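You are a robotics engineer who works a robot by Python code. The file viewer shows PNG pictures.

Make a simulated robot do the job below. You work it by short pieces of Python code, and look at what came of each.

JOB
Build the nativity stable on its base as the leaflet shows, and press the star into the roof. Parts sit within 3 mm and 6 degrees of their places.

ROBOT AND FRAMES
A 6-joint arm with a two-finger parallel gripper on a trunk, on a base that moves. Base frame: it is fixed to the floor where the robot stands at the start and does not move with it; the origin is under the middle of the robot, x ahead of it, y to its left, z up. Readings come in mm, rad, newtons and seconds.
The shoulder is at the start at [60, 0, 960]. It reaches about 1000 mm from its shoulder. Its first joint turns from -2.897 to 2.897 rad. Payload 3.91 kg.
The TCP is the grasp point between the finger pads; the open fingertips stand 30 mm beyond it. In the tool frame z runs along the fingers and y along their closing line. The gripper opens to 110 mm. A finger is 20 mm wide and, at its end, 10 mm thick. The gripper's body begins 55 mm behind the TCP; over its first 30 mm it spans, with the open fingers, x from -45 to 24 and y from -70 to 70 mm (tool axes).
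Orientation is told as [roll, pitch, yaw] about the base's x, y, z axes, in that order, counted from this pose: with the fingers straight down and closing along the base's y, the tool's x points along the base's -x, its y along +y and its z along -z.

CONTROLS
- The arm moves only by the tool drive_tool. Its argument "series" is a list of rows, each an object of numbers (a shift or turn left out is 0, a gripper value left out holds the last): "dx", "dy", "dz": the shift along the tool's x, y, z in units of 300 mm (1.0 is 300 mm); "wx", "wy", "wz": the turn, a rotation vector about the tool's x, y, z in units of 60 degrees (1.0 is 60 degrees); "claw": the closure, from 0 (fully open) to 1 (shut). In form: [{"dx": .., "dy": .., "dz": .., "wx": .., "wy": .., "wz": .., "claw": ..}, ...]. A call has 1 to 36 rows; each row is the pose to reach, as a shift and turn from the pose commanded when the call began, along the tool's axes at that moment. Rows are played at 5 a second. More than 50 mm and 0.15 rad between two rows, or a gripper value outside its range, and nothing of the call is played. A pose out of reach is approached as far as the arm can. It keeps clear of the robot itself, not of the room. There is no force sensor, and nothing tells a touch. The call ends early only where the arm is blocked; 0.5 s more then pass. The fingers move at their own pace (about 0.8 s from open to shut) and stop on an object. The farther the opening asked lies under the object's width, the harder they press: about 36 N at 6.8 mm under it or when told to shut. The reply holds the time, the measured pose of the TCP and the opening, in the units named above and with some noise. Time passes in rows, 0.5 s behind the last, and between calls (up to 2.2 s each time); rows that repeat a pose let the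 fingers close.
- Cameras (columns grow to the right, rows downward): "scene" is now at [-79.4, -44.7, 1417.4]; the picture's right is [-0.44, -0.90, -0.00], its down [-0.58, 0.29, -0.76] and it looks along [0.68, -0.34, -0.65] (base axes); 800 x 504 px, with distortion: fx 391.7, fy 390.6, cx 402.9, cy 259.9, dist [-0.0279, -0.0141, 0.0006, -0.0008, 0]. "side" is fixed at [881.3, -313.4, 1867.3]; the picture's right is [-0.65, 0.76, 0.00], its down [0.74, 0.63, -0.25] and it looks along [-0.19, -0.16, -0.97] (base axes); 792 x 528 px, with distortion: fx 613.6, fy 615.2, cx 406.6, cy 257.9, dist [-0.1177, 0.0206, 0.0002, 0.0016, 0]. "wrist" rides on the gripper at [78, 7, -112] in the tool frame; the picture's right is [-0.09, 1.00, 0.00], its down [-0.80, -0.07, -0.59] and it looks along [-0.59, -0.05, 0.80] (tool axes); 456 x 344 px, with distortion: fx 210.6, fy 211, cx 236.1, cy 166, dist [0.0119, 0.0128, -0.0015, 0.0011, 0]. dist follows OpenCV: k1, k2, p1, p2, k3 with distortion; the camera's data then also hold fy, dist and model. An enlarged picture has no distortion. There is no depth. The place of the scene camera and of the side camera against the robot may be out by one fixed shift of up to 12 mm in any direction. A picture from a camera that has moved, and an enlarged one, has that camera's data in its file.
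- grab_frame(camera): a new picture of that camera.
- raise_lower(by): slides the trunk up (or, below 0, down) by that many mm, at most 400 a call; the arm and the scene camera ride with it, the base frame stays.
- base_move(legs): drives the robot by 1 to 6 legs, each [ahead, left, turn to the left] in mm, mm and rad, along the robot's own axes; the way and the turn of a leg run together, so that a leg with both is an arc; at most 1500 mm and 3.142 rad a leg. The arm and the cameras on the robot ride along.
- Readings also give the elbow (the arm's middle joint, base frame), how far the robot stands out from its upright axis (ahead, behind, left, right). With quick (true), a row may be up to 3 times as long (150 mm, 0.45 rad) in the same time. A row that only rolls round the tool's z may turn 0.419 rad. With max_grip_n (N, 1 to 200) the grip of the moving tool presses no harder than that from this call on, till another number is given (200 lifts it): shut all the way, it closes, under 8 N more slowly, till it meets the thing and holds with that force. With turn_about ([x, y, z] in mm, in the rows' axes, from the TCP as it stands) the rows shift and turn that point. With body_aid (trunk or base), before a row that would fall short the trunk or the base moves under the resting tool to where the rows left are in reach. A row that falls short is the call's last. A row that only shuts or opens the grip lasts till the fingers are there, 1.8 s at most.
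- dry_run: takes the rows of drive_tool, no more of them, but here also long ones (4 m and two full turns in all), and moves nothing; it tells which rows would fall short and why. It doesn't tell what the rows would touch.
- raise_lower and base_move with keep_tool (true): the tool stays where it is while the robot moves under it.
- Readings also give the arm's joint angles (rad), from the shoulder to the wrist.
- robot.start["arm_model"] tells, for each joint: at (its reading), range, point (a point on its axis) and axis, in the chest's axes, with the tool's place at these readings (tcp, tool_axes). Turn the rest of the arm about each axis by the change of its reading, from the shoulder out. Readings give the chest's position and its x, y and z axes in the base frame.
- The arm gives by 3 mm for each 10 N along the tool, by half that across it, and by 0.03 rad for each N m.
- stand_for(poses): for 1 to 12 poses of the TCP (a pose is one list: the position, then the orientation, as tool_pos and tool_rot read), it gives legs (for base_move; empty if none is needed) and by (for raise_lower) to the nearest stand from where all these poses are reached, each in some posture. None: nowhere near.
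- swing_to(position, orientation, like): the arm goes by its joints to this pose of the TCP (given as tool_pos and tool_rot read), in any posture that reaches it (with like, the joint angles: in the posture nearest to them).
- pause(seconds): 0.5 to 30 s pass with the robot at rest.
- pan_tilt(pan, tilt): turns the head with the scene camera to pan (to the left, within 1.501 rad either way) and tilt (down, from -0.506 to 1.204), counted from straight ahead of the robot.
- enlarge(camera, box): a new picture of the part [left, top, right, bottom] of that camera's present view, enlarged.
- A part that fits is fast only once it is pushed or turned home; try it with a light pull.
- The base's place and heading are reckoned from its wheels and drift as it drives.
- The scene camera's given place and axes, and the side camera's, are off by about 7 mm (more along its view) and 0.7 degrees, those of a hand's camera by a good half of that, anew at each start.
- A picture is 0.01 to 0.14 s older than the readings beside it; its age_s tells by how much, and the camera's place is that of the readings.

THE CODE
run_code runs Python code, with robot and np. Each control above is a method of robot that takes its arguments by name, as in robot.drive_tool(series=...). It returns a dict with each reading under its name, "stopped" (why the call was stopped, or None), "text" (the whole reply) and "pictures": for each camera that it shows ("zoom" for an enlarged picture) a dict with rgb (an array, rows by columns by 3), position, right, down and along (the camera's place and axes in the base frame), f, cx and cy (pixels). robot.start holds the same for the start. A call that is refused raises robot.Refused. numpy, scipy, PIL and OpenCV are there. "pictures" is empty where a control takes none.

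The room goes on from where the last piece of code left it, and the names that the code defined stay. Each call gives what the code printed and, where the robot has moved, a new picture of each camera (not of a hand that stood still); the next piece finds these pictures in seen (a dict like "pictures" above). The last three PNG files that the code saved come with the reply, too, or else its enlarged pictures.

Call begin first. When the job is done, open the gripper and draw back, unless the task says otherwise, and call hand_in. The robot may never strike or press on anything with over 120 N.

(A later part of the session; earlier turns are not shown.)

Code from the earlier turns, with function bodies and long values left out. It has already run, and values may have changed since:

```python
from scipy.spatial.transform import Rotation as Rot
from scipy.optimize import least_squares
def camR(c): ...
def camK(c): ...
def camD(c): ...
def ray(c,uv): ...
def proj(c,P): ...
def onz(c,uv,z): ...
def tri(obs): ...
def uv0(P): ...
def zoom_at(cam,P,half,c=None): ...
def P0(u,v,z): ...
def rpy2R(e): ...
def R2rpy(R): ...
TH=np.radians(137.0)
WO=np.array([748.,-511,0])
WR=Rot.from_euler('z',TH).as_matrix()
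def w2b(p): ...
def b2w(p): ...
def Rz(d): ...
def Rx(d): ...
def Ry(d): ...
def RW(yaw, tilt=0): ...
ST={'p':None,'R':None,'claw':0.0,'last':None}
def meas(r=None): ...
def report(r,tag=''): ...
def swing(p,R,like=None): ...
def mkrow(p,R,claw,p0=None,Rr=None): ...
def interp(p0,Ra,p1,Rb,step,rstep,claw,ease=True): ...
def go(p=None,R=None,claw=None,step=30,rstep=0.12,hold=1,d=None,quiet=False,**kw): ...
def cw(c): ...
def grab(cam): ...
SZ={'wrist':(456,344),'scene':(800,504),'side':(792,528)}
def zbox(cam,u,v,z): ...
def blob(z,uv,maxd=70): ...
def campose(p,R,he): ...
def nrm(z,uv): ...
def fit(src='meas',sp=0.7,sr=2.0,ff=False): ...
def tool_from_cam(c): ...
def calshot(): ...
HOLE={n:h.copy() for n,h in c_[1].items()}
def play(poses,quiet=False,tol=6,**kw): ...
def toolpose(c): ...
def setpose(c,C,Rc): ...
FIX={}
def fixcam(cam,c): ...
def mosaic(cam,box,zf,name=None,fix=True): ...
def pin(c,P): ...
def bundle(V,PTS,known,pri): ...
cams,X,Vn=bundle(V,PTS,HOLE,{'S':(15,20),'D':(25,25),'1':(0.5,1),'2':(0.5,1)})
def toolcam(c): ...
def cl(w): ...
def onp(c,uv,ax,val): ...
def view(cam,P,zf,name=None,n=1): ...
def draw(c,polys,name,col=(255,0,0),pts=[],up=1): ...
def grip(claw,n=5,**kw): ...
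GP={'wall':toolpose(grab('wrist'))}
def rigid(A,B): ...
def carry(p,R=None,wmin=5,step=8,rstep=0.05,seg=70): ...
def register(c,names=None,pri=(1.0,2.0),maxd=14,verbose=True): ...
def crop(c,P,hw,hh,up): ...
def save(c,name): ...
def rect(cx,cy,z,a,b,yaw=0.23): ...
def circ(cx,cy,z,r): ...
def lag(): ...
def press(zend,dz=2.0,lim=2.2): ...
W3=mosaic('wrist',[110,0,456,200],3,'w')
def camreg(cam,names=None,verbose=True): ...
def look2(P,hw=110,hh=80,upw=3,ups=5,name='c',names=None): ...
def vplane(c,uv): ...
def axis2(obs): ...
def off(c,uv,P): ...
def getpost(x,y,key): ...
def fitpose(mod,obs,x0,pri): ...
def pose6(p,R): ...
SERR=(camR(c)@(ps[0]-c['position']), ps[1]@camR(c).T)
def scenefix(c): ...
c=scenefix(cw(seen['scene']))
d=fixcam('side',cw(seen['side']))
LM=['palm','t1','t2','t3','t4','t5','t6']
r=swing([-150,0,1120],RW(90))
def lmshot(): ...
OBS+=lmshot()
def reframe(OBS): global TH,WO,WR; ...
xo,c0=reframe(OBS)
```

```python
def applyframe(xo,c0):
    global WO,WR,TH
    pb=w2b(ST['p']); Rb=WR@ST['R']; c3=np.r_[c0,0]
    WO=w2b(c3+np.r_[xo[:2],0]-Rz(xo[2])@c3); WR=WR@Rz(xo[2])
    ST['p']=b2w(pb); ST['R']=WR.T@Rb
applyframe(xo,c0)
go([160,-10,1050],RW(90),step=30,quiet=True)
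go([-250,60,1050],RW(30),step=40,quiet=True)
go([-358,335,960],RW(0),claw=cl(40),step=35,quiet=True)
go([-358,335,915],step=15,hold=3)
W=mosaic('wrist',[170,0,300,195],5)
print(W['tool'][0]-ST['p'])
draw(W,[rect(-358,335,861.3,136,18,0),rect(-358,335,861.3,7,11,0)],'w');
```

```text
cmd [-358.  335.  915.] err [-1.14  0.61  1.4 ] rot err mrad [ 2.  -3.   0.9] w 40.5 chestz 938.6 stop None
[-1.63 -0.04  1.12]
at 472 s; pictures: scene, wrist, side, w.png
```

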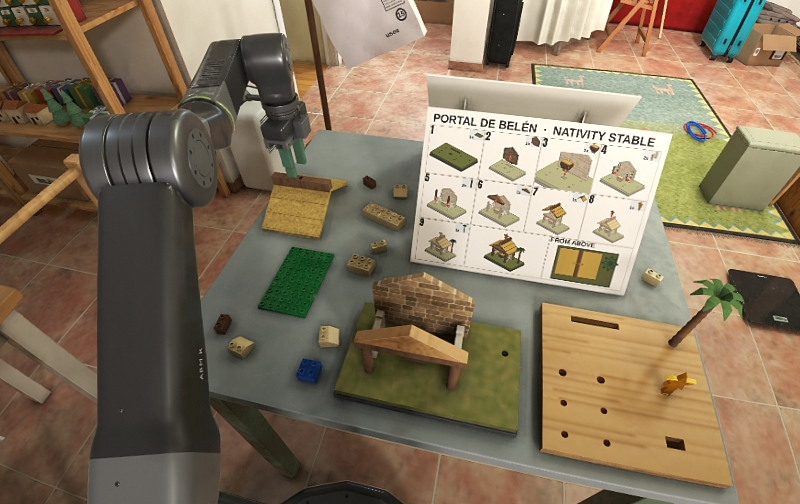

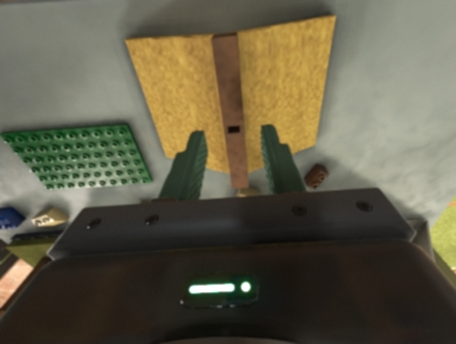

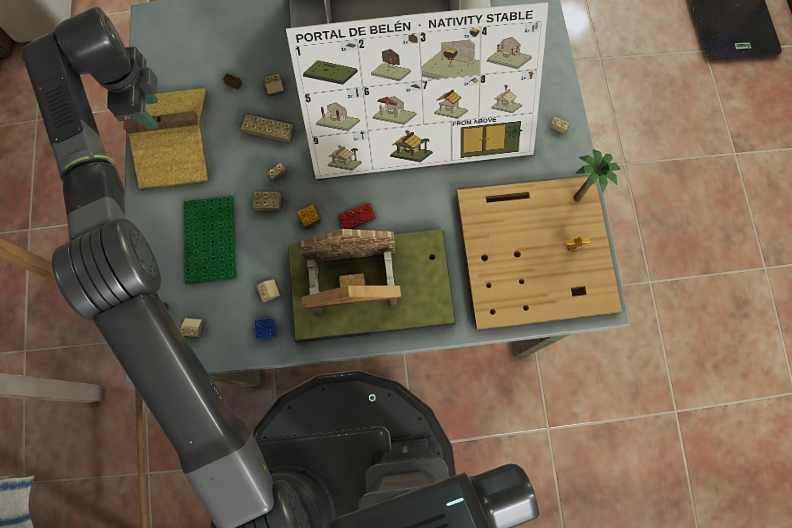

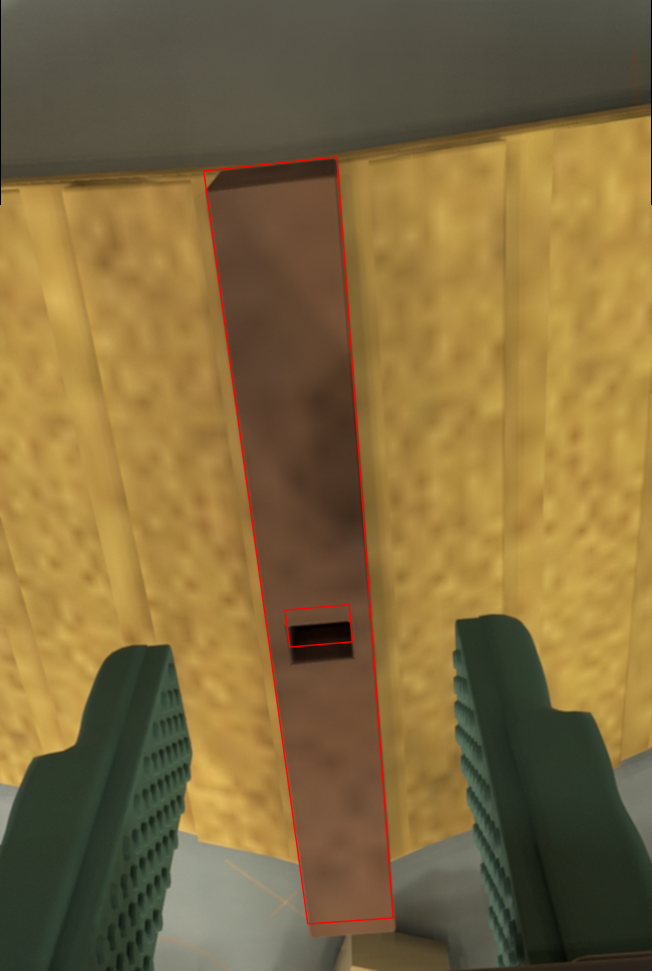

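```python
sl=[onz(W,uv,861.3) for uv in [(289,627),(350,621),(354,657),(292,664)]]; rg=[onz(W,uv,861.3) for uv in [(207,191),(338,176),(395,931),(311,936)]]
print(np.array(sl),np.array(rg))
cen=np.mean(sl,0)[:2]-(W['tool'][0]-ST['p'])[:2]*0.6; print(cen)
go([cen[0],cen[1],873.5],claw=cl(32),step=8,hold=2)
grip(cl(24),3); grip(1.0,7)
GP['roof']=toolpose(grab('wrist')); print(GP['roof'][0])
W0=mosaic('wrist',[170,0,300,195],5,'w0')
go(d=[0,0,10],step=3,hold=2)
robot.pause(seconds=3)
go(d=[0,0,10],step=4,hold=2)
W=mosaic('wrist',[170,0,300,195],5,'w')
```

```text
[[-358.21  329.89  861.3 ]
 [-358.37  340.45  861.3 ]
 [-351.44  340.6   861.3 ]
 [-351.07  329.61  861.3 ]] [[-423.6   326.12  861.3 ]
 [-423.74  344.01  861.3 ]
 [-286.13  344.29  861.3 ]
 [-286.38  326.41  861.3 ]]
[-353.79  335.16]
 cmd [-353.79  335.16  873.5 ] err [-1.01 -0.69  0.8 ] rot err mrad [ 0.  -3.   0.9] w 32.5 chestz 938.6 stop None
 cmd [-353.79  335.16  873.5 ] err [-1.   -0.55  0.9 ] rot err mrad [ 0.  -3.   0.9] w 24.4 chestz 938.6 stop None
 cmd [-353.79  335.16  873.5 ] err [-1.07 -0.48  1.1 ] rot err mrad [ 0.  -3.   0.9] w 17.3 chestz 938.6 stop None
[-354.92  334.88  874.15]
 cmd [-353.79  335.16  883.5 ] err [-0.6   0.64 -0.9 ] rot err mrad [-1.  -3.   0.9] w 17.3 chestz 938.6 stop None
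 cmd [-353.79  335.16  893.5 ] err [-0.12 -1.78  0.8 ] rot err mrad [ 0.  -3.   0.9] w 17.3 chestz 938.6 stop None
at 484 s; pictures: scene, wrist, side, w0.png, w.png
```

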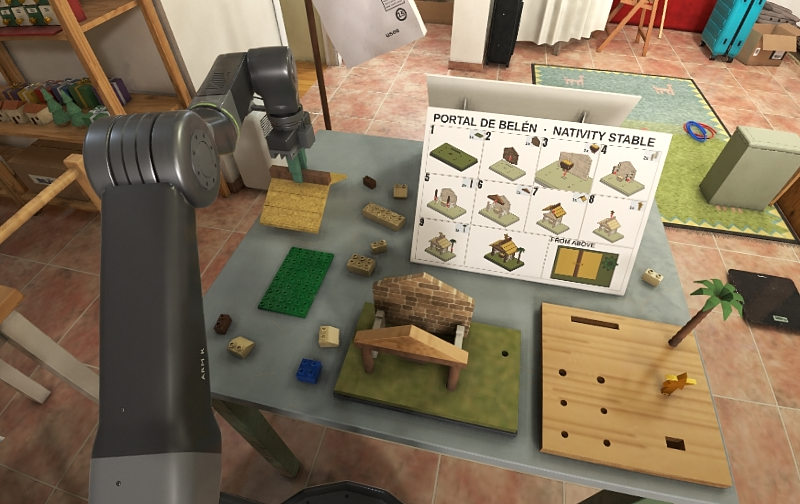

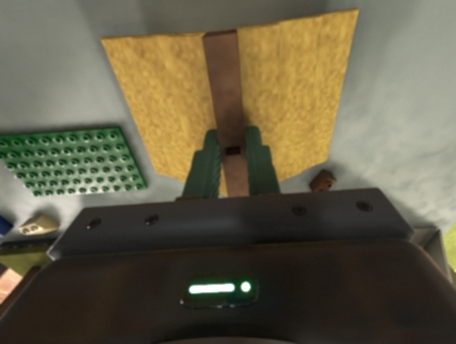

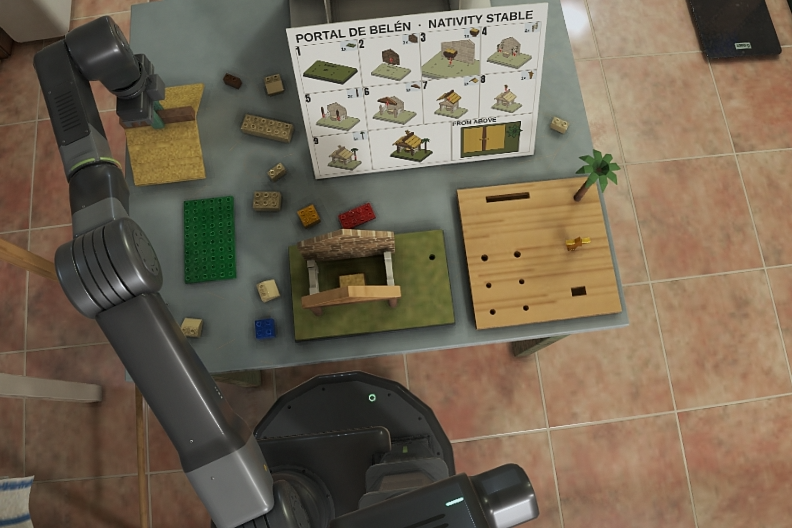

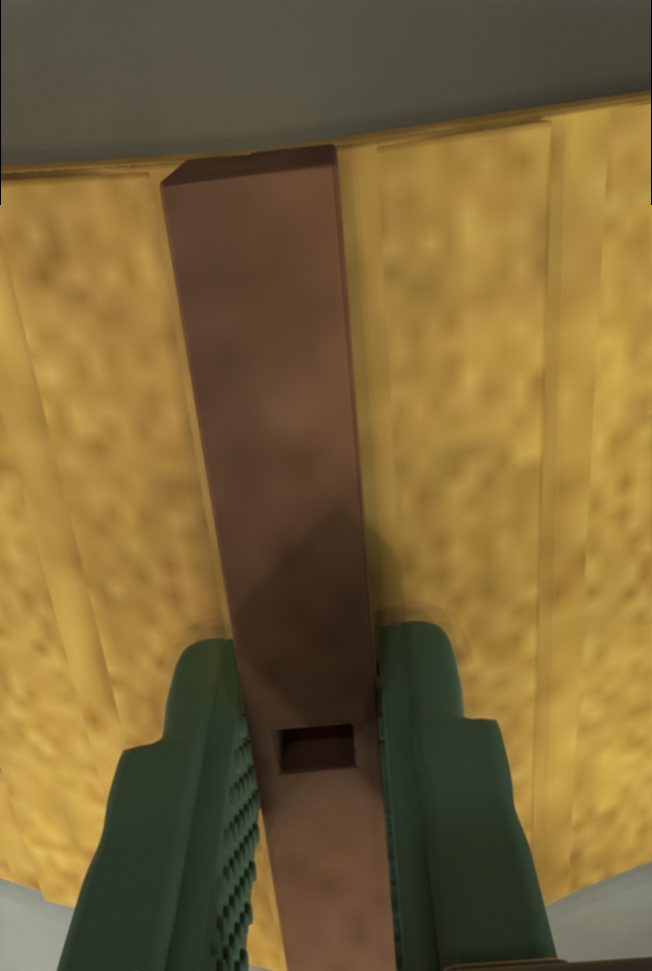

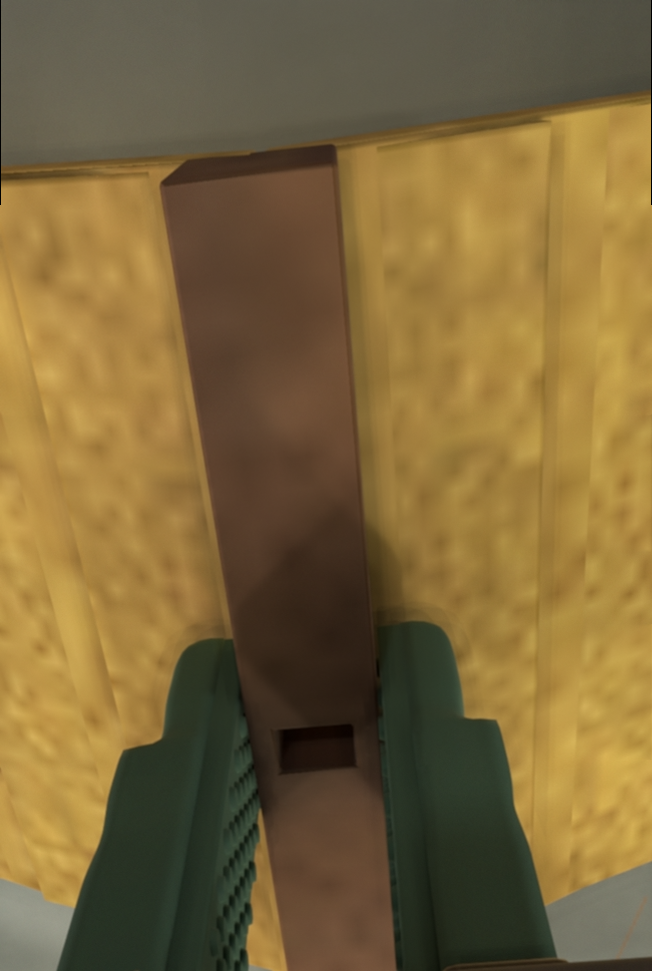

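```python
carry([-354,335,918],wmin=12,step=8)
carry([-300,130,918],wmin=12,step=10,seg=110)
carry([-290,110,918],RW(90.23),wmin=12,step=10,rstep=0.07)
carry([-270,30,1062],wmin=12,step=10,seg=90)
carry([-27.2,7,1062],wmin=12,step=10,seg=85)
go([-27.2,7,1010],step=6,hold=3)
c=scenefix(grab('scene')); FIX['scene']=(c['position'],camR(c))
def camreg(cam,names=None,verbose=True,pri=None,maxd=22):
    c=fixcam(cam,grab(cam)); Wd,H=SZ[cam]; obs=[]
    for n in (names or LM):
        u,v=proj(c,HOLE[n])[0]
        if not(12<u<Wd-12 and 10<v<(192 if cam=='wrist' else H-10)): continue
        z=setpose(zbox(cam,u,v,6),c['position'],camR(c)); b=blob(z,pin(z,HOLE[n]),maxd)
        if b: obs.append((n,z,np.array(b[1][0])))
    Rc=camR(c); pri=pri or ((0.5,1.0) if cam=='wrist' else (1.0,1.5))
    def mk(x): return c['position']+x[:3],Rc@Rot.from_rotvec(x[3:]/1000).as_matrix().T
    def res(x):
        return np.r_[np.concatenate([(pin(setpose(z,*mk(x)),HOLE[n])-uv)/0.4 for n,z,uv in obs]+[np.zeros(1)]),x/np.repeat(pri,3)]
    s=least_squares(res,np.zeros(6),loss='soft_l1')
    if verbose: print('reg',cam,[o[0] for o in obs],s.x.round(2),'res',np.abs(s.fun[:-6]).max().round(1))
    return mk(s.x)
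FIX['scene']=camreg('scene',pri=(4,4),maxd=50)
S=view('scene',[-27,-30,930],4,'s')
W=mosaic('wrist',[60,0,400,195],3,'w')
```

```text
cmd [-354.  335.  918.] err [ 0.14 -0.07  0.3 ] rot err mrad [-1.  -3.   0.9] w 17.3 chestz 938.6 stop None
 cmd [-300.  130.  918.] err [-0.44  0.15  1.  ] rot err mrad [-1.  -3.   0.9] w 17.3 chestz 937.9 stop None
 cmd [-290.  110.  918.] err [ 0.27 -0.75  0.6 ] rot err mrad [-3.   3.  -5.7] w 17.3 chestz 937.9 stop None
 cmd [-270.   30. 1062.] err [-0.55  0.37 -1.1 ] rot err mrad [-3.   3.  -3.7] w 17.3 chestz 937.9 stop None
 cmd [ -27.2    7.  1062. ] err [-0.23 -0.22  0.9 ] rot err mrad [-3.   3.  -5.7] w 17.3 chestz 940.1 stop None
 cmd [ -27.2    7.  1010. ] err [-1.24  1.45  0.3 ] rot err mrad [-3.   3.  -5.7] w 17.3 chestz 940.1 stop None
reg scene ['palm', 't1', 't2', 't3', 't4', 't5', 't6'] [ 1.04 -1.9   1.35 -1.18  0.72  0.64] res 0.5
at 518 s; pictures: scene, wrist, side, s.png, w.png
```

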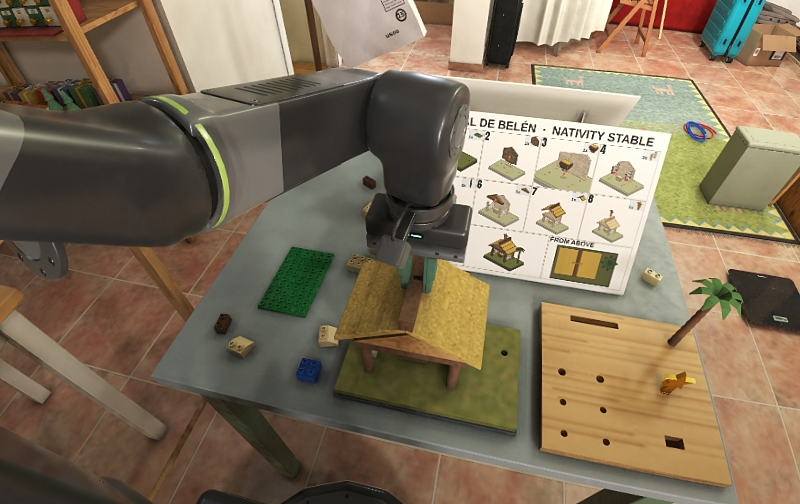

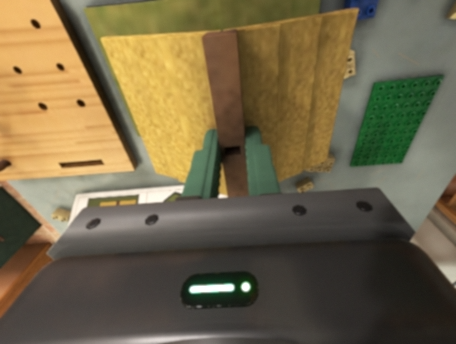

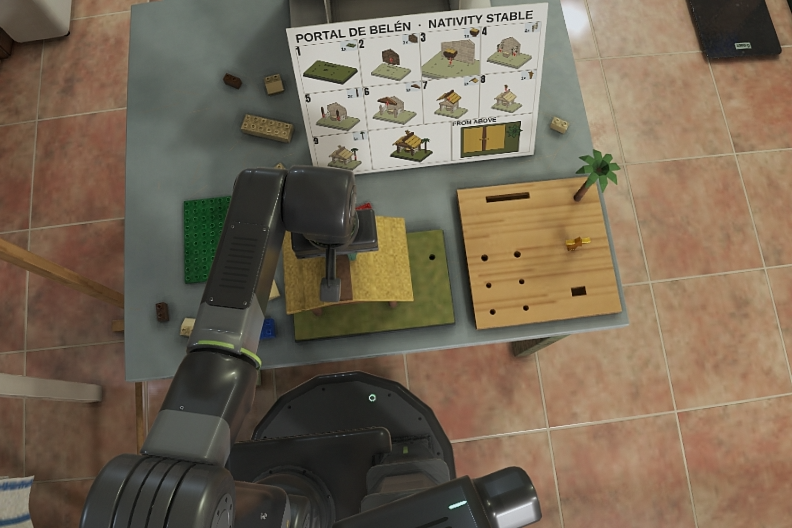

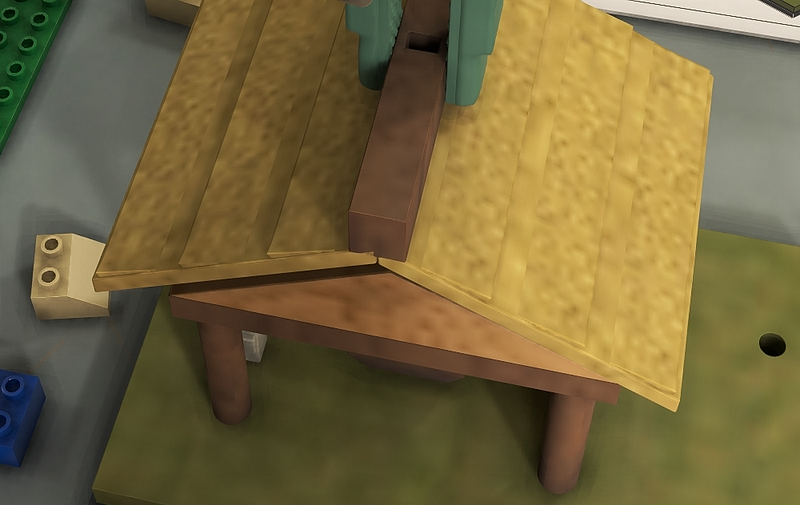

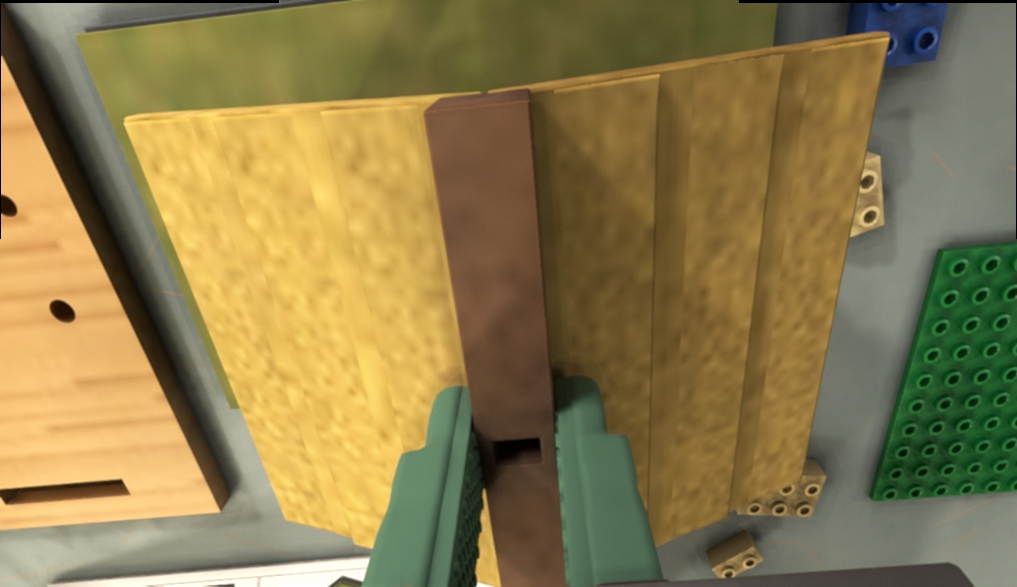

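```python
pw=camreg('wrist'); pd=camreg('side'); FIX['side']=pd
Wr=setpose(mosaic('wrist',[195,15,270,72],6),*pw); save(Wr,'w')
Dr=setpose(view('side',[20,0,950],5),*pd); save(Dr,'d')
Sr=view('scene',[-10,-55,960],6); save(Sr,'s')
```

```text
reg wrist ['t1', 't2', 't4', 't5', 't6'] [-0.35 -0.32  0.56 -1.74 -0.16  1.19] res 1.6
reg side ['palm', 't1', 't2', 't3', 't4', 't5', 't6'] [ 0.02 -0.01  0.11 -0.08  0.11  0.06] res 0.4
at 518 s; pictures: w.png, d.png, s.png
```

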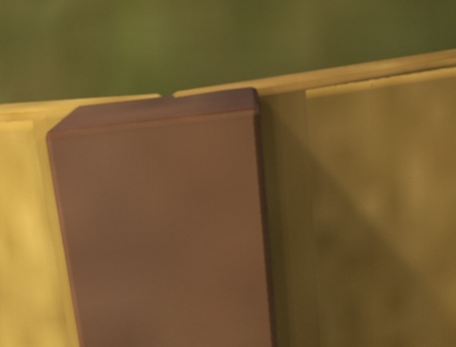

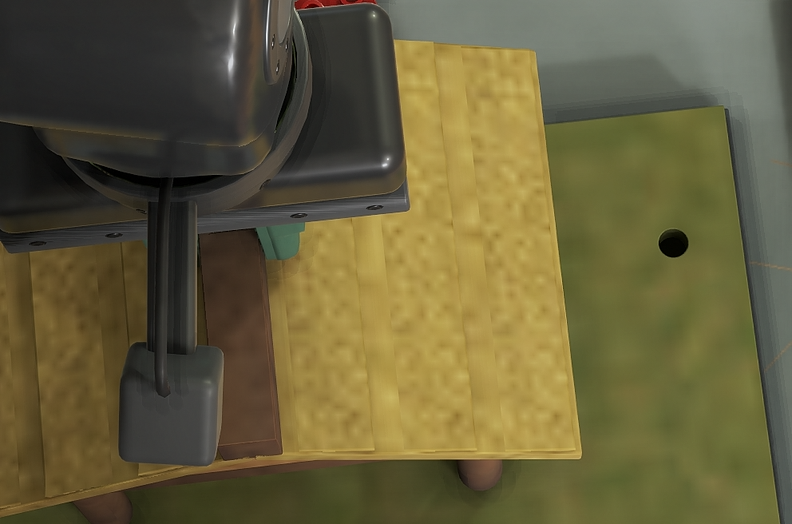

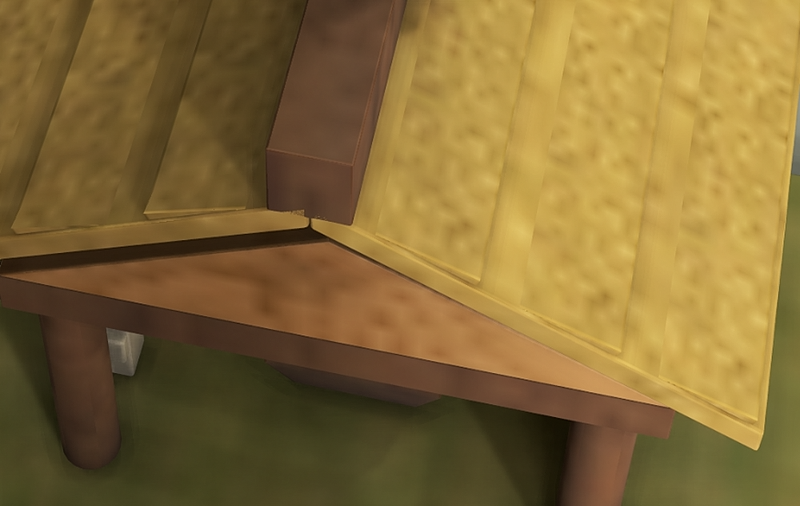

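```python
print('ridge FR',tri([(Wr,(47,135)),(Dr,(276,439)),(Sr,(353,165))]))
print('ridge FL',tri([(Wr,(259,111)),(Sr,(267,149))]))
print('eave FR',tri([(Dr,(581,455)),(Sr,(764,433))]))
for z in (919,921): print(onz(Dr,(581,455),z),onz(Dr,(536,50),z))
print('under apex',onp(Sr,(310,227),1,-61),'gable apex',onp(Sr,(328,239),1,-51))
Wf=setpose(W,*pw); print('slot',[onz(Wf,uv,997.6).round(1) for uv in [(492,441),(540,437),(542,459),(496,463)]])
```

```text
ridge FR (array([ -19.05,  -61.67, 1000.14]), [0.3, 0.4, 0.2])
ridge FL (array([-36.74, -61.41, 999.71]), [0.3, 0.3])
eave FR (array([ 71.71, -63.55, 928.79]), [0.1, 0.1])
[ 71.92 -61.76 919.  ] [ 72.27  74.85 919.  ]
[ 71.86 -62.12 921.  ] [ 72.2  74.2 921. ]
under apex [-27.95 -61.   972.37] gable apex [-26.34 -51.   951.37]
slot [array([-22.3,   4.1, 997.6]), array([-33.4,   4. , 997.6]), array([-33.4,  10. , 997.6]), array([-22.5,  10.1, 997.6])]
at 518 s; pictures: none, as the robot has not moved
```

```python
go(d=[0.9,0.4,-6],R=RW(90.4),step=3,hold=1)
ok=press(984,dz=1.5,lim=1.8)
S=view('scene',[-10,-55,940],5,'s')
```

```text
cmd [ -26.3    7.4 1004. ] err [-0.17  0.55 -1.  ] rot err mrad [-6.   3.9  3.3] w 17.3 chestz 940.1 stop None
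z 1002.5 lag [-0.12 -0.25 -0.03] rot [-4.  3.  3.] w 17.3
z 1001.0 lag [ 0.18  0.23 -0.36] rot [-4.  3.  2.] w 17.3
z 999.5 lag [-0.19 -0.36 -0.36] rot [-3.  4.  3.] w 17.3
z 998.0 lag [ 0.21 -0.35  0.48] rot [-4.  4.  2.] w 17.3
z 996.5 lag [-0.83  0.2  -0.25] rot [-4.  2.  3.] w 17.3
z 995.0 lag [-0.19  0.74  1.09] rot [-4.  4.  1.] w 17.3
z 993.5 lag [-0.8  -0.58  1.23] rot [-5.  2.  1.] w 17.3
z 992.0 lag [-1.61 -0.06 -0.08] rot [-5.  3.  1.] w 17.3
z 990.5 lag [-0.06 -0.66 -0.26] rot [-4.  4.  1.] w 17.3
z 989.0 lag [ 0.56 -0.37  0.15] rot [-4.  4.  2.] w 17.3
z 987.5 lag [ 0.34 -0.28  2.06] rot [-0. -1.  4.] w 17.3
resisting
at 527 s; pictures: scene, wrist, side, s.png
```

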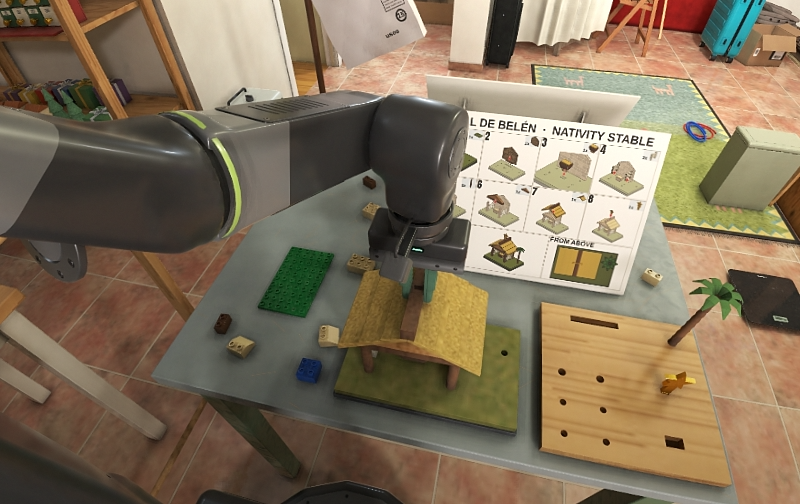

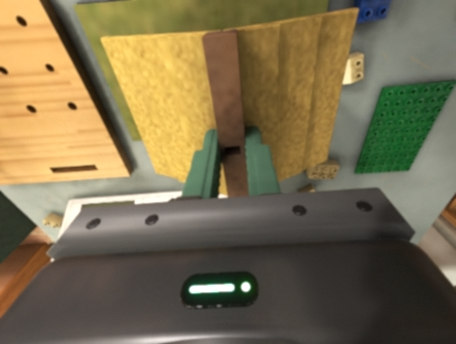

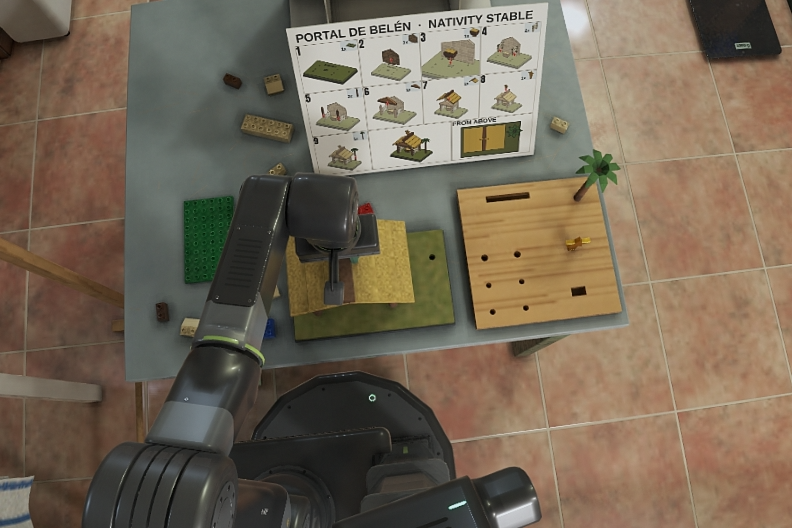

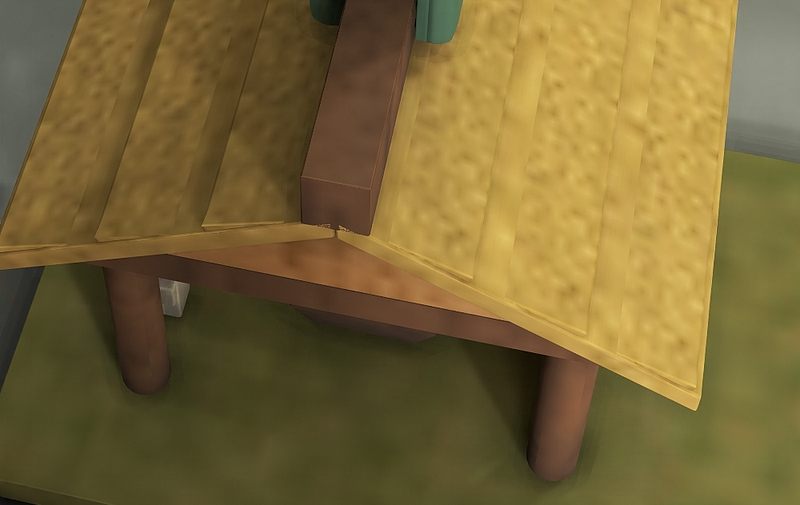

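```python
go(d=[0,0,1.3],step=2)
grip(cl(34),4)
go(d=[0,0,45],step=8,hold=2)
pw=camreg('wrist'); WR1=setpose(mosaic('wrist',[190,20,280,195],6),*pw); save(WR1,'w')
go([-27,7,1060],step=20,quiet=True)
go([250,0,1030],RW(180),claw=cl(24),step=30,hold=2)
pd=camreg('side',['palm']); DRf=setpose(mosaic('side',[280,205,425,325],6),*pd); save(DRf,'d')
```

```text
cmd [-26.3   7.4 988.8] err [0.87 0.02 1.  ] rot err mrad [-3.  -1.   0.3] w 17.3 chestz 940.1 stop None
 cmd [-26.3   7.4 988.8] err [ 0.94 -0.06  0.4 ] rot err mrad [-3.  -0.   0.3] w 33.5 chestz 940.1 stop None
 cmd [ -26.3    7.4 1033.8] err [ 0.14 -0.66  0.7 ] rot err mrad [-3.  -0.   0.3] w 33.5 chestz 940.1 stop None
reg wrist ['t1', 't2', 't4', 't5', 't6'] [-1.18 -0.17  0.42 -1.25  0.33  0.83] res 1.4
 cmd [ 250.    0. 1030.] err [ 0.44  1.19 -0.5 ] rot err mrad [ 2.   2.  -1.5] w 23.7 chestz 938.9 stop None
reg side [] [0. 0. 0. 0. 0. 0.] res 0.0
at 536 s; pictures: scene, wrist, side, w.png, d.png
```

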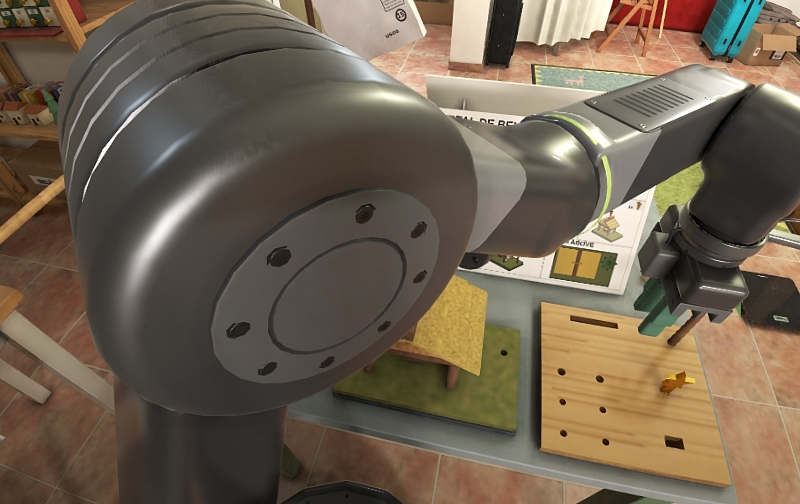

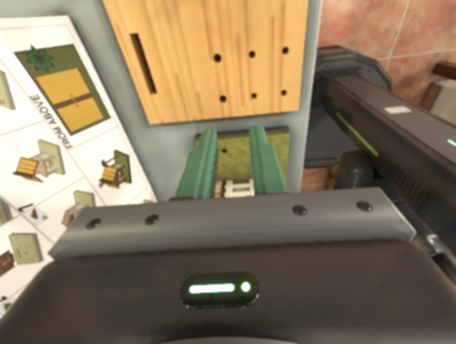

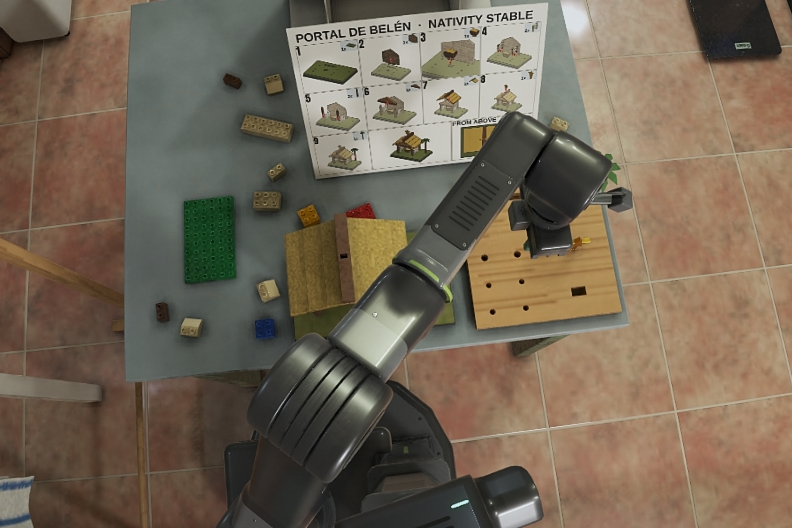

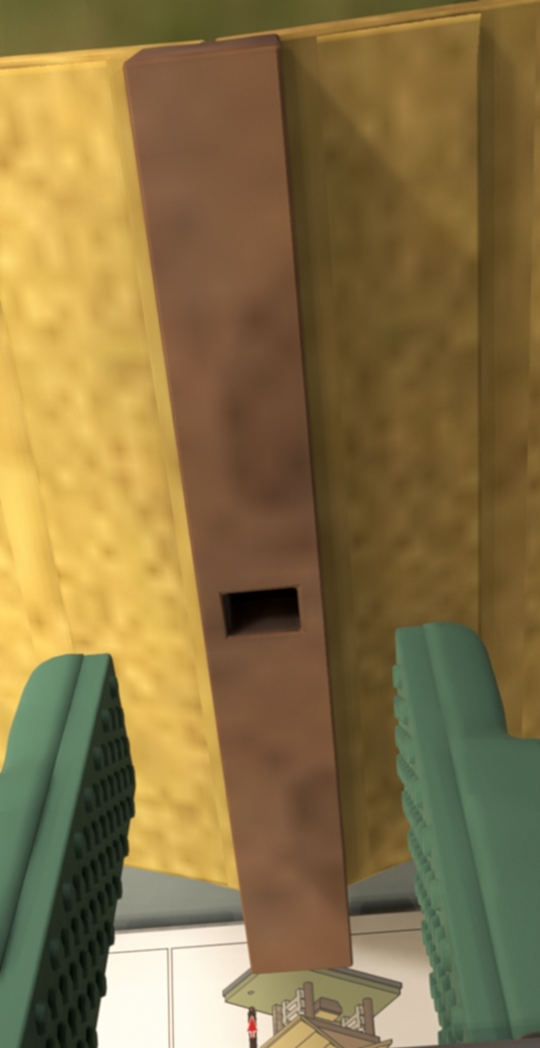

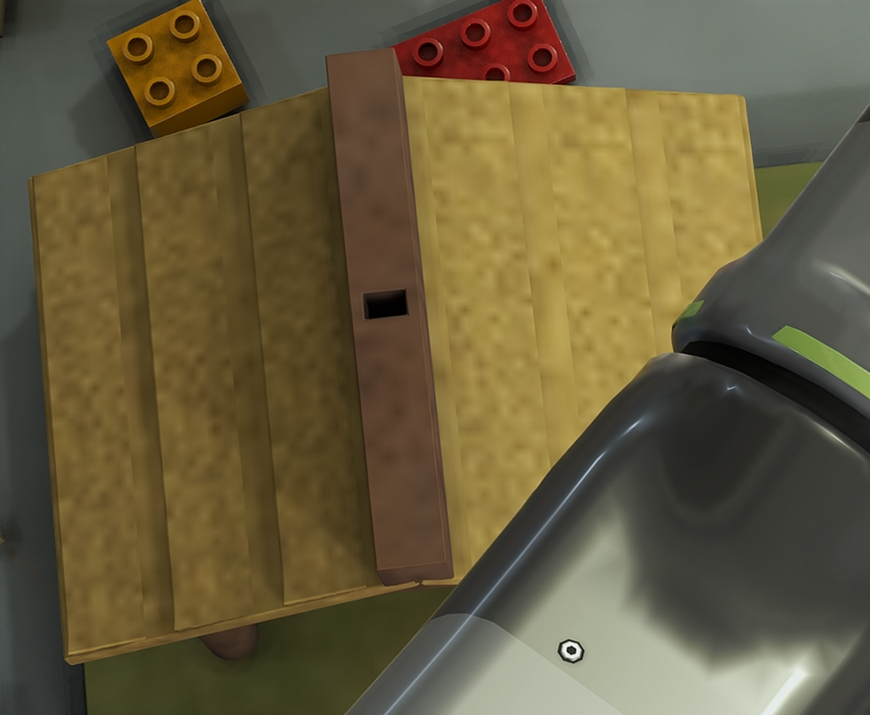

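```python
SL={}
for n,a,b in [('FR',(220,593),(409,315)),('FL',(299,586),(365,319)),('BL',(300,630),(363,293)),('BR',(226,636),(407,289)),('rFR',(125,63),(447,564)),('rFL',(280,45),(378,571)),('rBR',(252,974),(393,47)),('rBL',(353,966),(326,55))]:
    SL[n],e=tri([(WR1,a),(DRf,b)]); print(n,SL[n],e,onz(DRf,b,978.5),onz(WR1,a,978.5))
print('star',[onp(W3,uv,1,19).round(1) for uv in [(375,457),(406,455),(338,566),(453,556),(358,502),(426,497)]])
print([onp(Vn['S'],uv,1,19).round(1) for uv in [(1465,497),(1375,505),(1527,556),(1379,566),(1471,596),(1383,613),(1423,629)]])
print([tri([(Vn['S'],a),(Vn['D'],b)]) for a,b in [((1375,505),(1421,525)),((1527,556),(1544,509)),((1375,491),(1419,503)),((1527,541),(1542,490)),((1466,483),(1493,485))]])
```

```text
FR [-21.15   2.97 976.47] [0.2, 0.2] [-20.83   2.26 978.5 ] [-21.48   2.26 978.5 ]
FL [-32.49   3.44 975.17] [0.2, 0.2] [-32.     2.43 978.5 ] [-32.74   2.15 978.5 ]
BL [-32.25   9.99 976.08] [0.1, 0.1] [-31.95   9.27 978.5 ] [-32.4    8.91 978.5 ]
BR [-21.18  10.04 975.78] [0.3, 0.3] [-20.76   9.11 978.5 ] [-21.62   8.96 978.5 ]
rFR [-17.21 -61.59 973.39] [0.0, 0.0] [-16.87 -62.57 978.5 ] [-17.74 -61.86 978.5 ]
rFL [-34.91 -61.63 973.07] [0.4, 0.4] [-34.1  -62.47 978.5 ] [-35.26 -62.12 978.5 ]
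rBR [-19.08  74.36 977.42] [0.2, 0.2] [-18.86  73.93 978.5 ] [-19.32  73.5  978.5 ]
rBL [-36.7   74.13 977.27] [0.4, 0.4] [-36.24  73.64 978.5 ] [-37.05  73.17 978.5 ]
star [array([378. ,  19. , 798.1]), array([365.2,  19. , 798.4]), array([393.2,  19. , 847.3]), array([350.8,  19. , 846.6]), array([385.3,  19. , 819.6]), array([358.6,  19. , 819.8])]
[array([372.2,  19. , 862.4]), array([350.7,  19. , 846.8]), array([394.3,  19. , 846.7]), array([359. ,  19. , 820.8]), array([386.1,  19. , 821.7]), array([366. ,  19. , 800.1]), array([378.5,  19. , 799.3])]
[(array([350.54,  19.47, 846.2 ]), [0.3, 0.3]), (array([394.9 ,  20.78, 845.02]), [0.0, 0.0]), (array([351.09,  27.85, 844.37]), [0.4, 0.4]), (array([395.33,  27.85, 844.49]), [0.4, 0.4]), (array([373.1 ,  27.39, 860.56]), [0.3, 0.3])]
at 536 s; pictures: none, as the robot has not moved
```

```python
FR={}
for n,a,b in [('L',(1514,147),(1472,170)),('FL',(1554,200),(1522,243)),('F',(1656,254),(1607,264)),('FR',(1757,255),(1683,226)),('R',(1791,215),(1701,144))]:
    FR[n],e=tri([(Vn['S'],a),(Vn['D'],b)]); print(n,FR[n],e)
Rg=RW(0.3,45); ax=-Rg[:,2]; print(ax)
Pg=np.array([372.4,23.6,840])+18*ax
go([250,0,1010],RW(0.3,0),claw=cl(30),step=30)
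go([280,23.6,950],Rg,step=25)
go(Pg+ax*50,step=15,hold=3)
pw=camreg('wrist'); W=mosaic('wrist',[195,85,275,175],6); save(W,'w'); print(W['tool'][0]-ST['p'])
S=view('scene',[360,23,850],6,'s')
```

```text
L [363.82 119.24 927.96] [0.2, 0.2]
FL [375.12  91.12 929.76] [0.2, 0.2]
F [403.94  82.26 925.42] [0.2, 0.2]
FR [430.45  91.89 928.  ] [0.0, 0.0]
R [442.41 120.49 927.09] [0.2, 0.2]
[-0.71 -0.    0.71]
 cmd [ 250.    0. 1010.] err [-0.43  0.65  0.9 ] rot err mrad [-2.   3.  -0.3] w 29.4 chestz 938.9 stop None
 cmd [280.   23.6 950. ] err [-0.37  0.52 -1.  ] rot err mrad [-1.4  4.4  0.3] w 29.4 chestz 938.9 stop None
 cmd [324.32  23.35 888.08] err [-0.43 -0.39  0.72] rot err mrad [-1.4  4.4  0.3] w 29.4 chestz 938.9 stop None
reg wrist [] [0. 0. 0. 0. 0. 0.] res 0.0
[-1.57 -0.52  0.26]
at 550 s; pictures: scene, wrist, side, w.png, s.png
```

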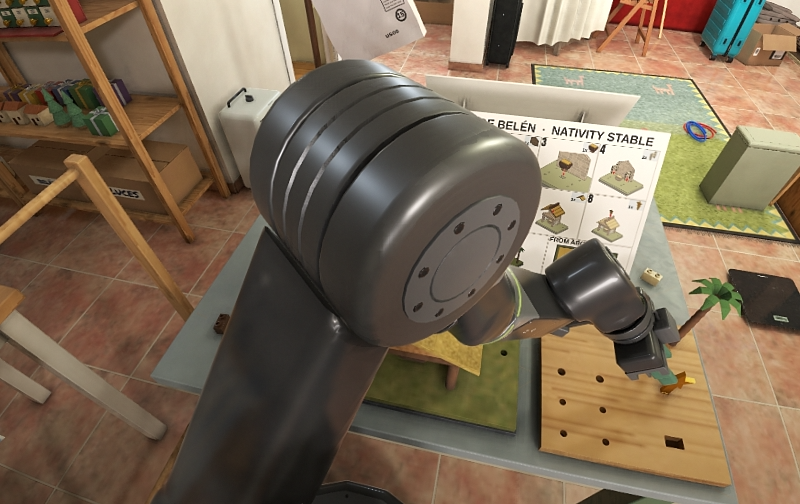

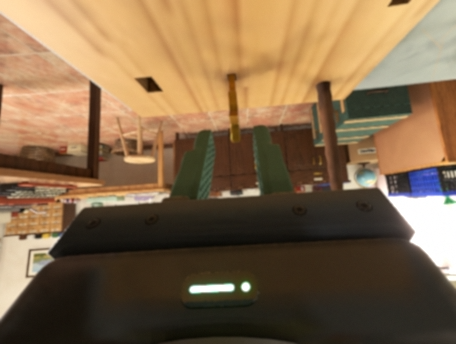

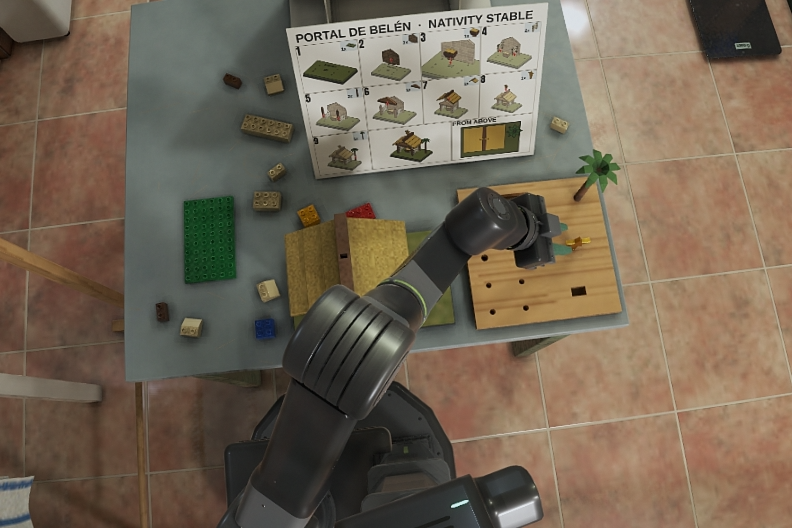

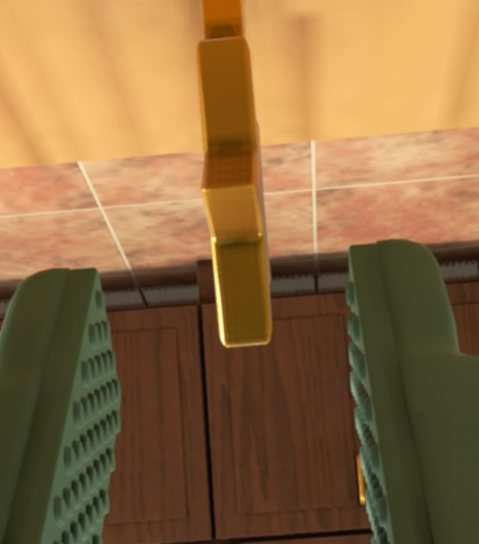

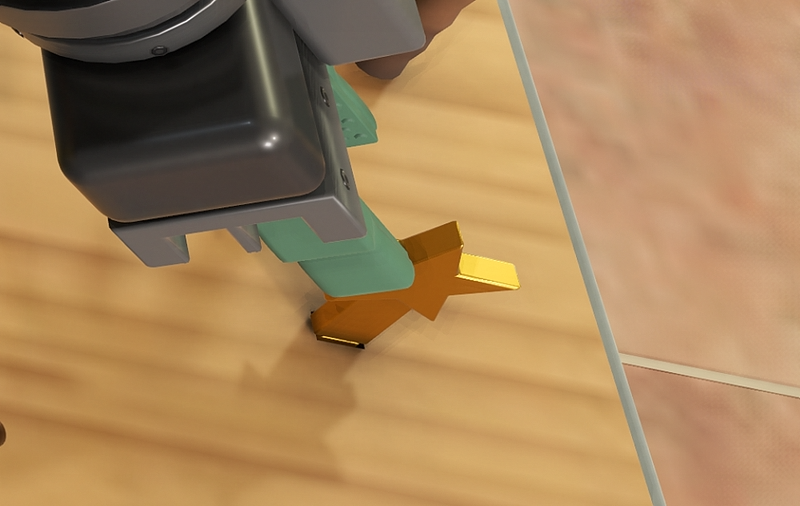

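```python
q=[onp(W,uv,0,x) for uv,x in [((221,347),372.4),((271,344),372.4),((198,42),358.8),((247,38),358.8),((202,188),350.7),((257,184),350.7)]]; print(np.array(q))
ys=np.mean([p[1] for p in q]); print(ys)
Pg[1]=ys+0.3
go(Pg,claw=cl(24),step=8,hold=2)
grip(cl(14),3); grip(1.0,7)
GP['star']=toolpose(grab('wrist')); print(GP['star'][0])
W0=mosaic('wrist',[200,70,270,185],6,'w0')
go(d=[0,0,14],step=3,hold=0)
go(d=[0,0,14],step=5,hold=2)
W=mosaic('wrist',[200,45,270,185],6,'w')
S=view('scene',[372,23,840],6,'s')
```

```text
[[372.4   20.06 862.06]
 [372.4   27.6  862.21]
 [358.8   20.37 820.01]
 [358.8   27.51 820.08]
 [350.7   20.16 845.66]
 [350.7   27.65 845.75]]
23.89309051317221
 cmd [359.67  24.19 852.73] err [-0.26 -0.95  0.27] rot err mrad [-1.4 -4.6 -1.8] w 23.8 chestz 938.9 stop None
 cmd [359.67  24.19 852.73] err [0.31 0.94 0.57] rot err mrad [-2.8  0.4 -1.2] w 13.5 chestz 938.9 stop None
 cmd [359.67  24.19 852.73] err [0.44 0.65 0.57] rot err mrad [-4.2  0.4 -1.6] w 7.0 chestz 938.9 stop None
[359.89  24.19 853.01]
 cmd [359.67  24.19 866.73] err [-1.66 -0.48 -0.53] rot err mrad [-2.8  0.4 -0.2] w 7.0 chestz 938.9 stop None
 cmd [359.67  24.19 880.73] err [-0.66 -0.23 -0.33] rot err mrad [-4.2  0.4 -1.6] w 7.0 chestz 938.9 stop None
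at 559 s; pictures: scene, wrist, side, w0.png, w.png, s.png
```

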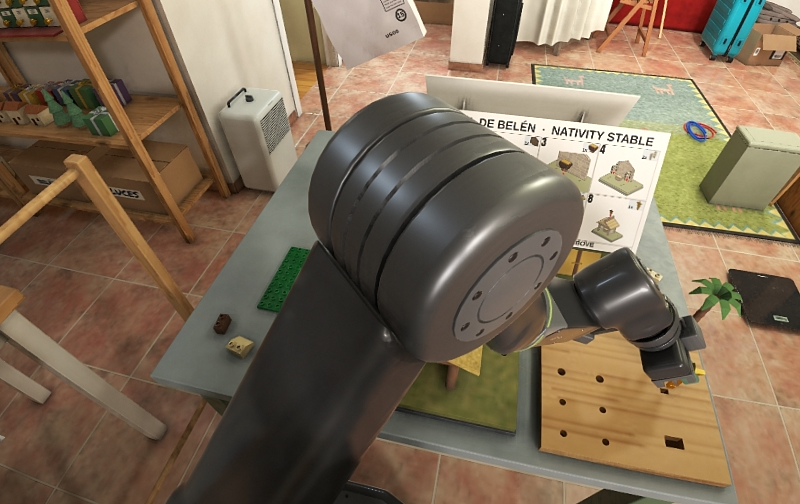

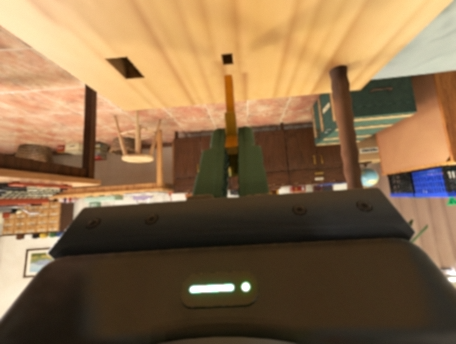

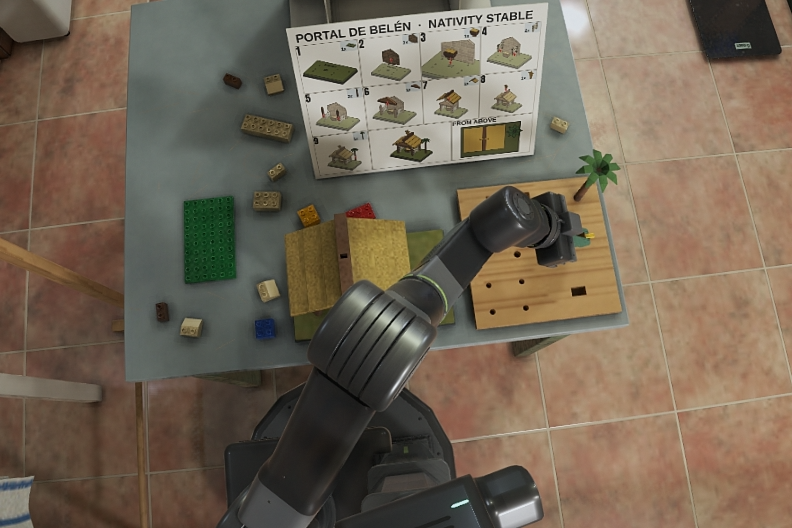

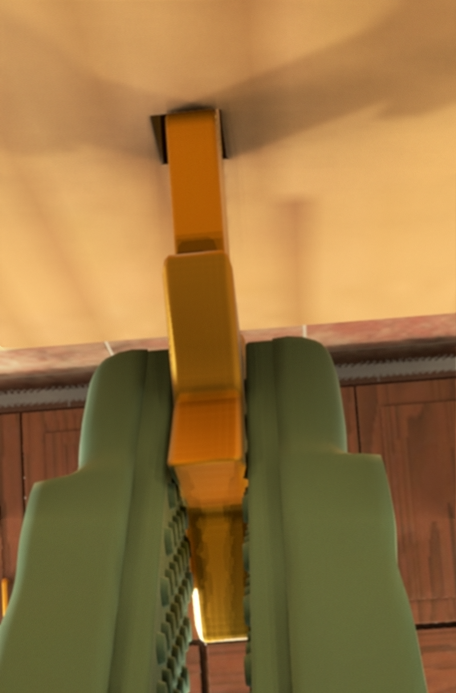

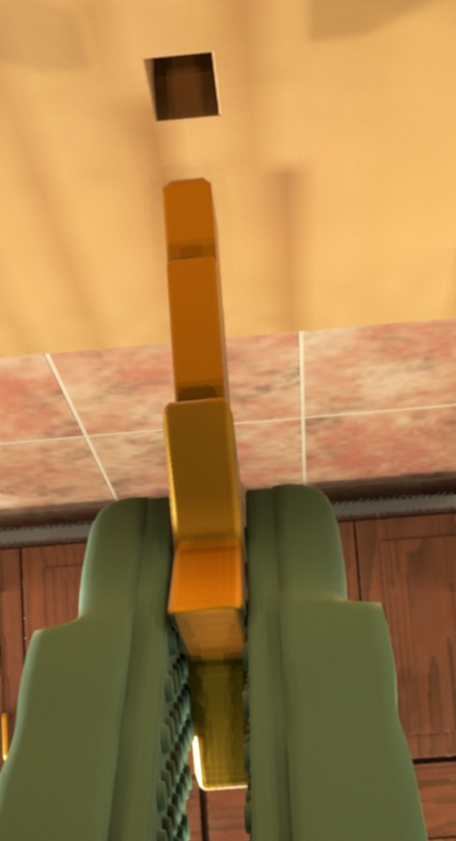

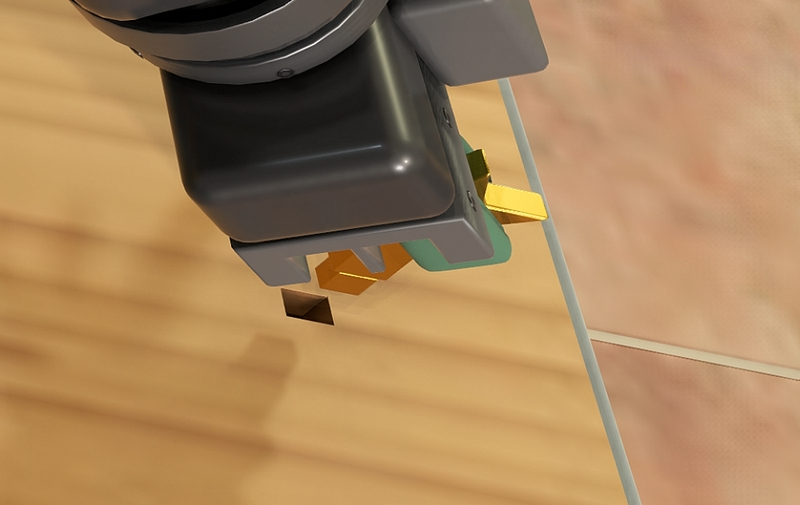

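```python
carry([310,20,900],wmin=4,step=10)
carry([290,10,1075],wmin=4,step=12,seg=100)
carry([-39.3,6.4,1075],RW(0.76,45),wmin=4,step=12,seg=120)
go([-39.3,6.4,1048.5],step=4,hold=3)
FIX['scene']=camreg('scene')
W=view('wrist',[-26.7,6.4,982],6); CW=crop(W,[-26.7,6.4,985],90,110,4); save(CW,'cw')
S=view('scene',[-26.7,6.4,1000],6,'s'); CS=crop(S,[-26.7,6.4,984],70,70,6); save(CS,'cs')
```

```text
cmd [310.  20. 900.] err [-0.19 -0.85 -0.5 ] rot err mrad [-4.2  0.4 -1.6] w 7.0 chestz 938.9 stop None
 cmd [ 290.   10. 1075.] err [ 0.92 -0.5  -0.8 ] rot err mrad [-4.2  0.4 -1.6] w 7.0 chestz 938.9 stop None
 cmd [ -39.3    6.4 1075. ] err [-0.96 -0.22  2.1 ] rot err mrad [-4.9 -1.7 -1.3] w 7.0 chestz 939.4 stop None
 cmd [ -39.3    6.4 1048.5] err [ 0.01 -0.68 -0.3 ] rot err mrad [-4.9 -1.7  0.7] w 7.0 chestz 939.4 stop None
reg scene ['palm', 't1', 't2', 't3', 't4', 't5', 't6'] [-0.09 -0.13  0.18 -0.05  0.1   0.42] res 0.7
at 578 s; pictures: scene, wrist, side, cw.png, s.png, cs.png
```

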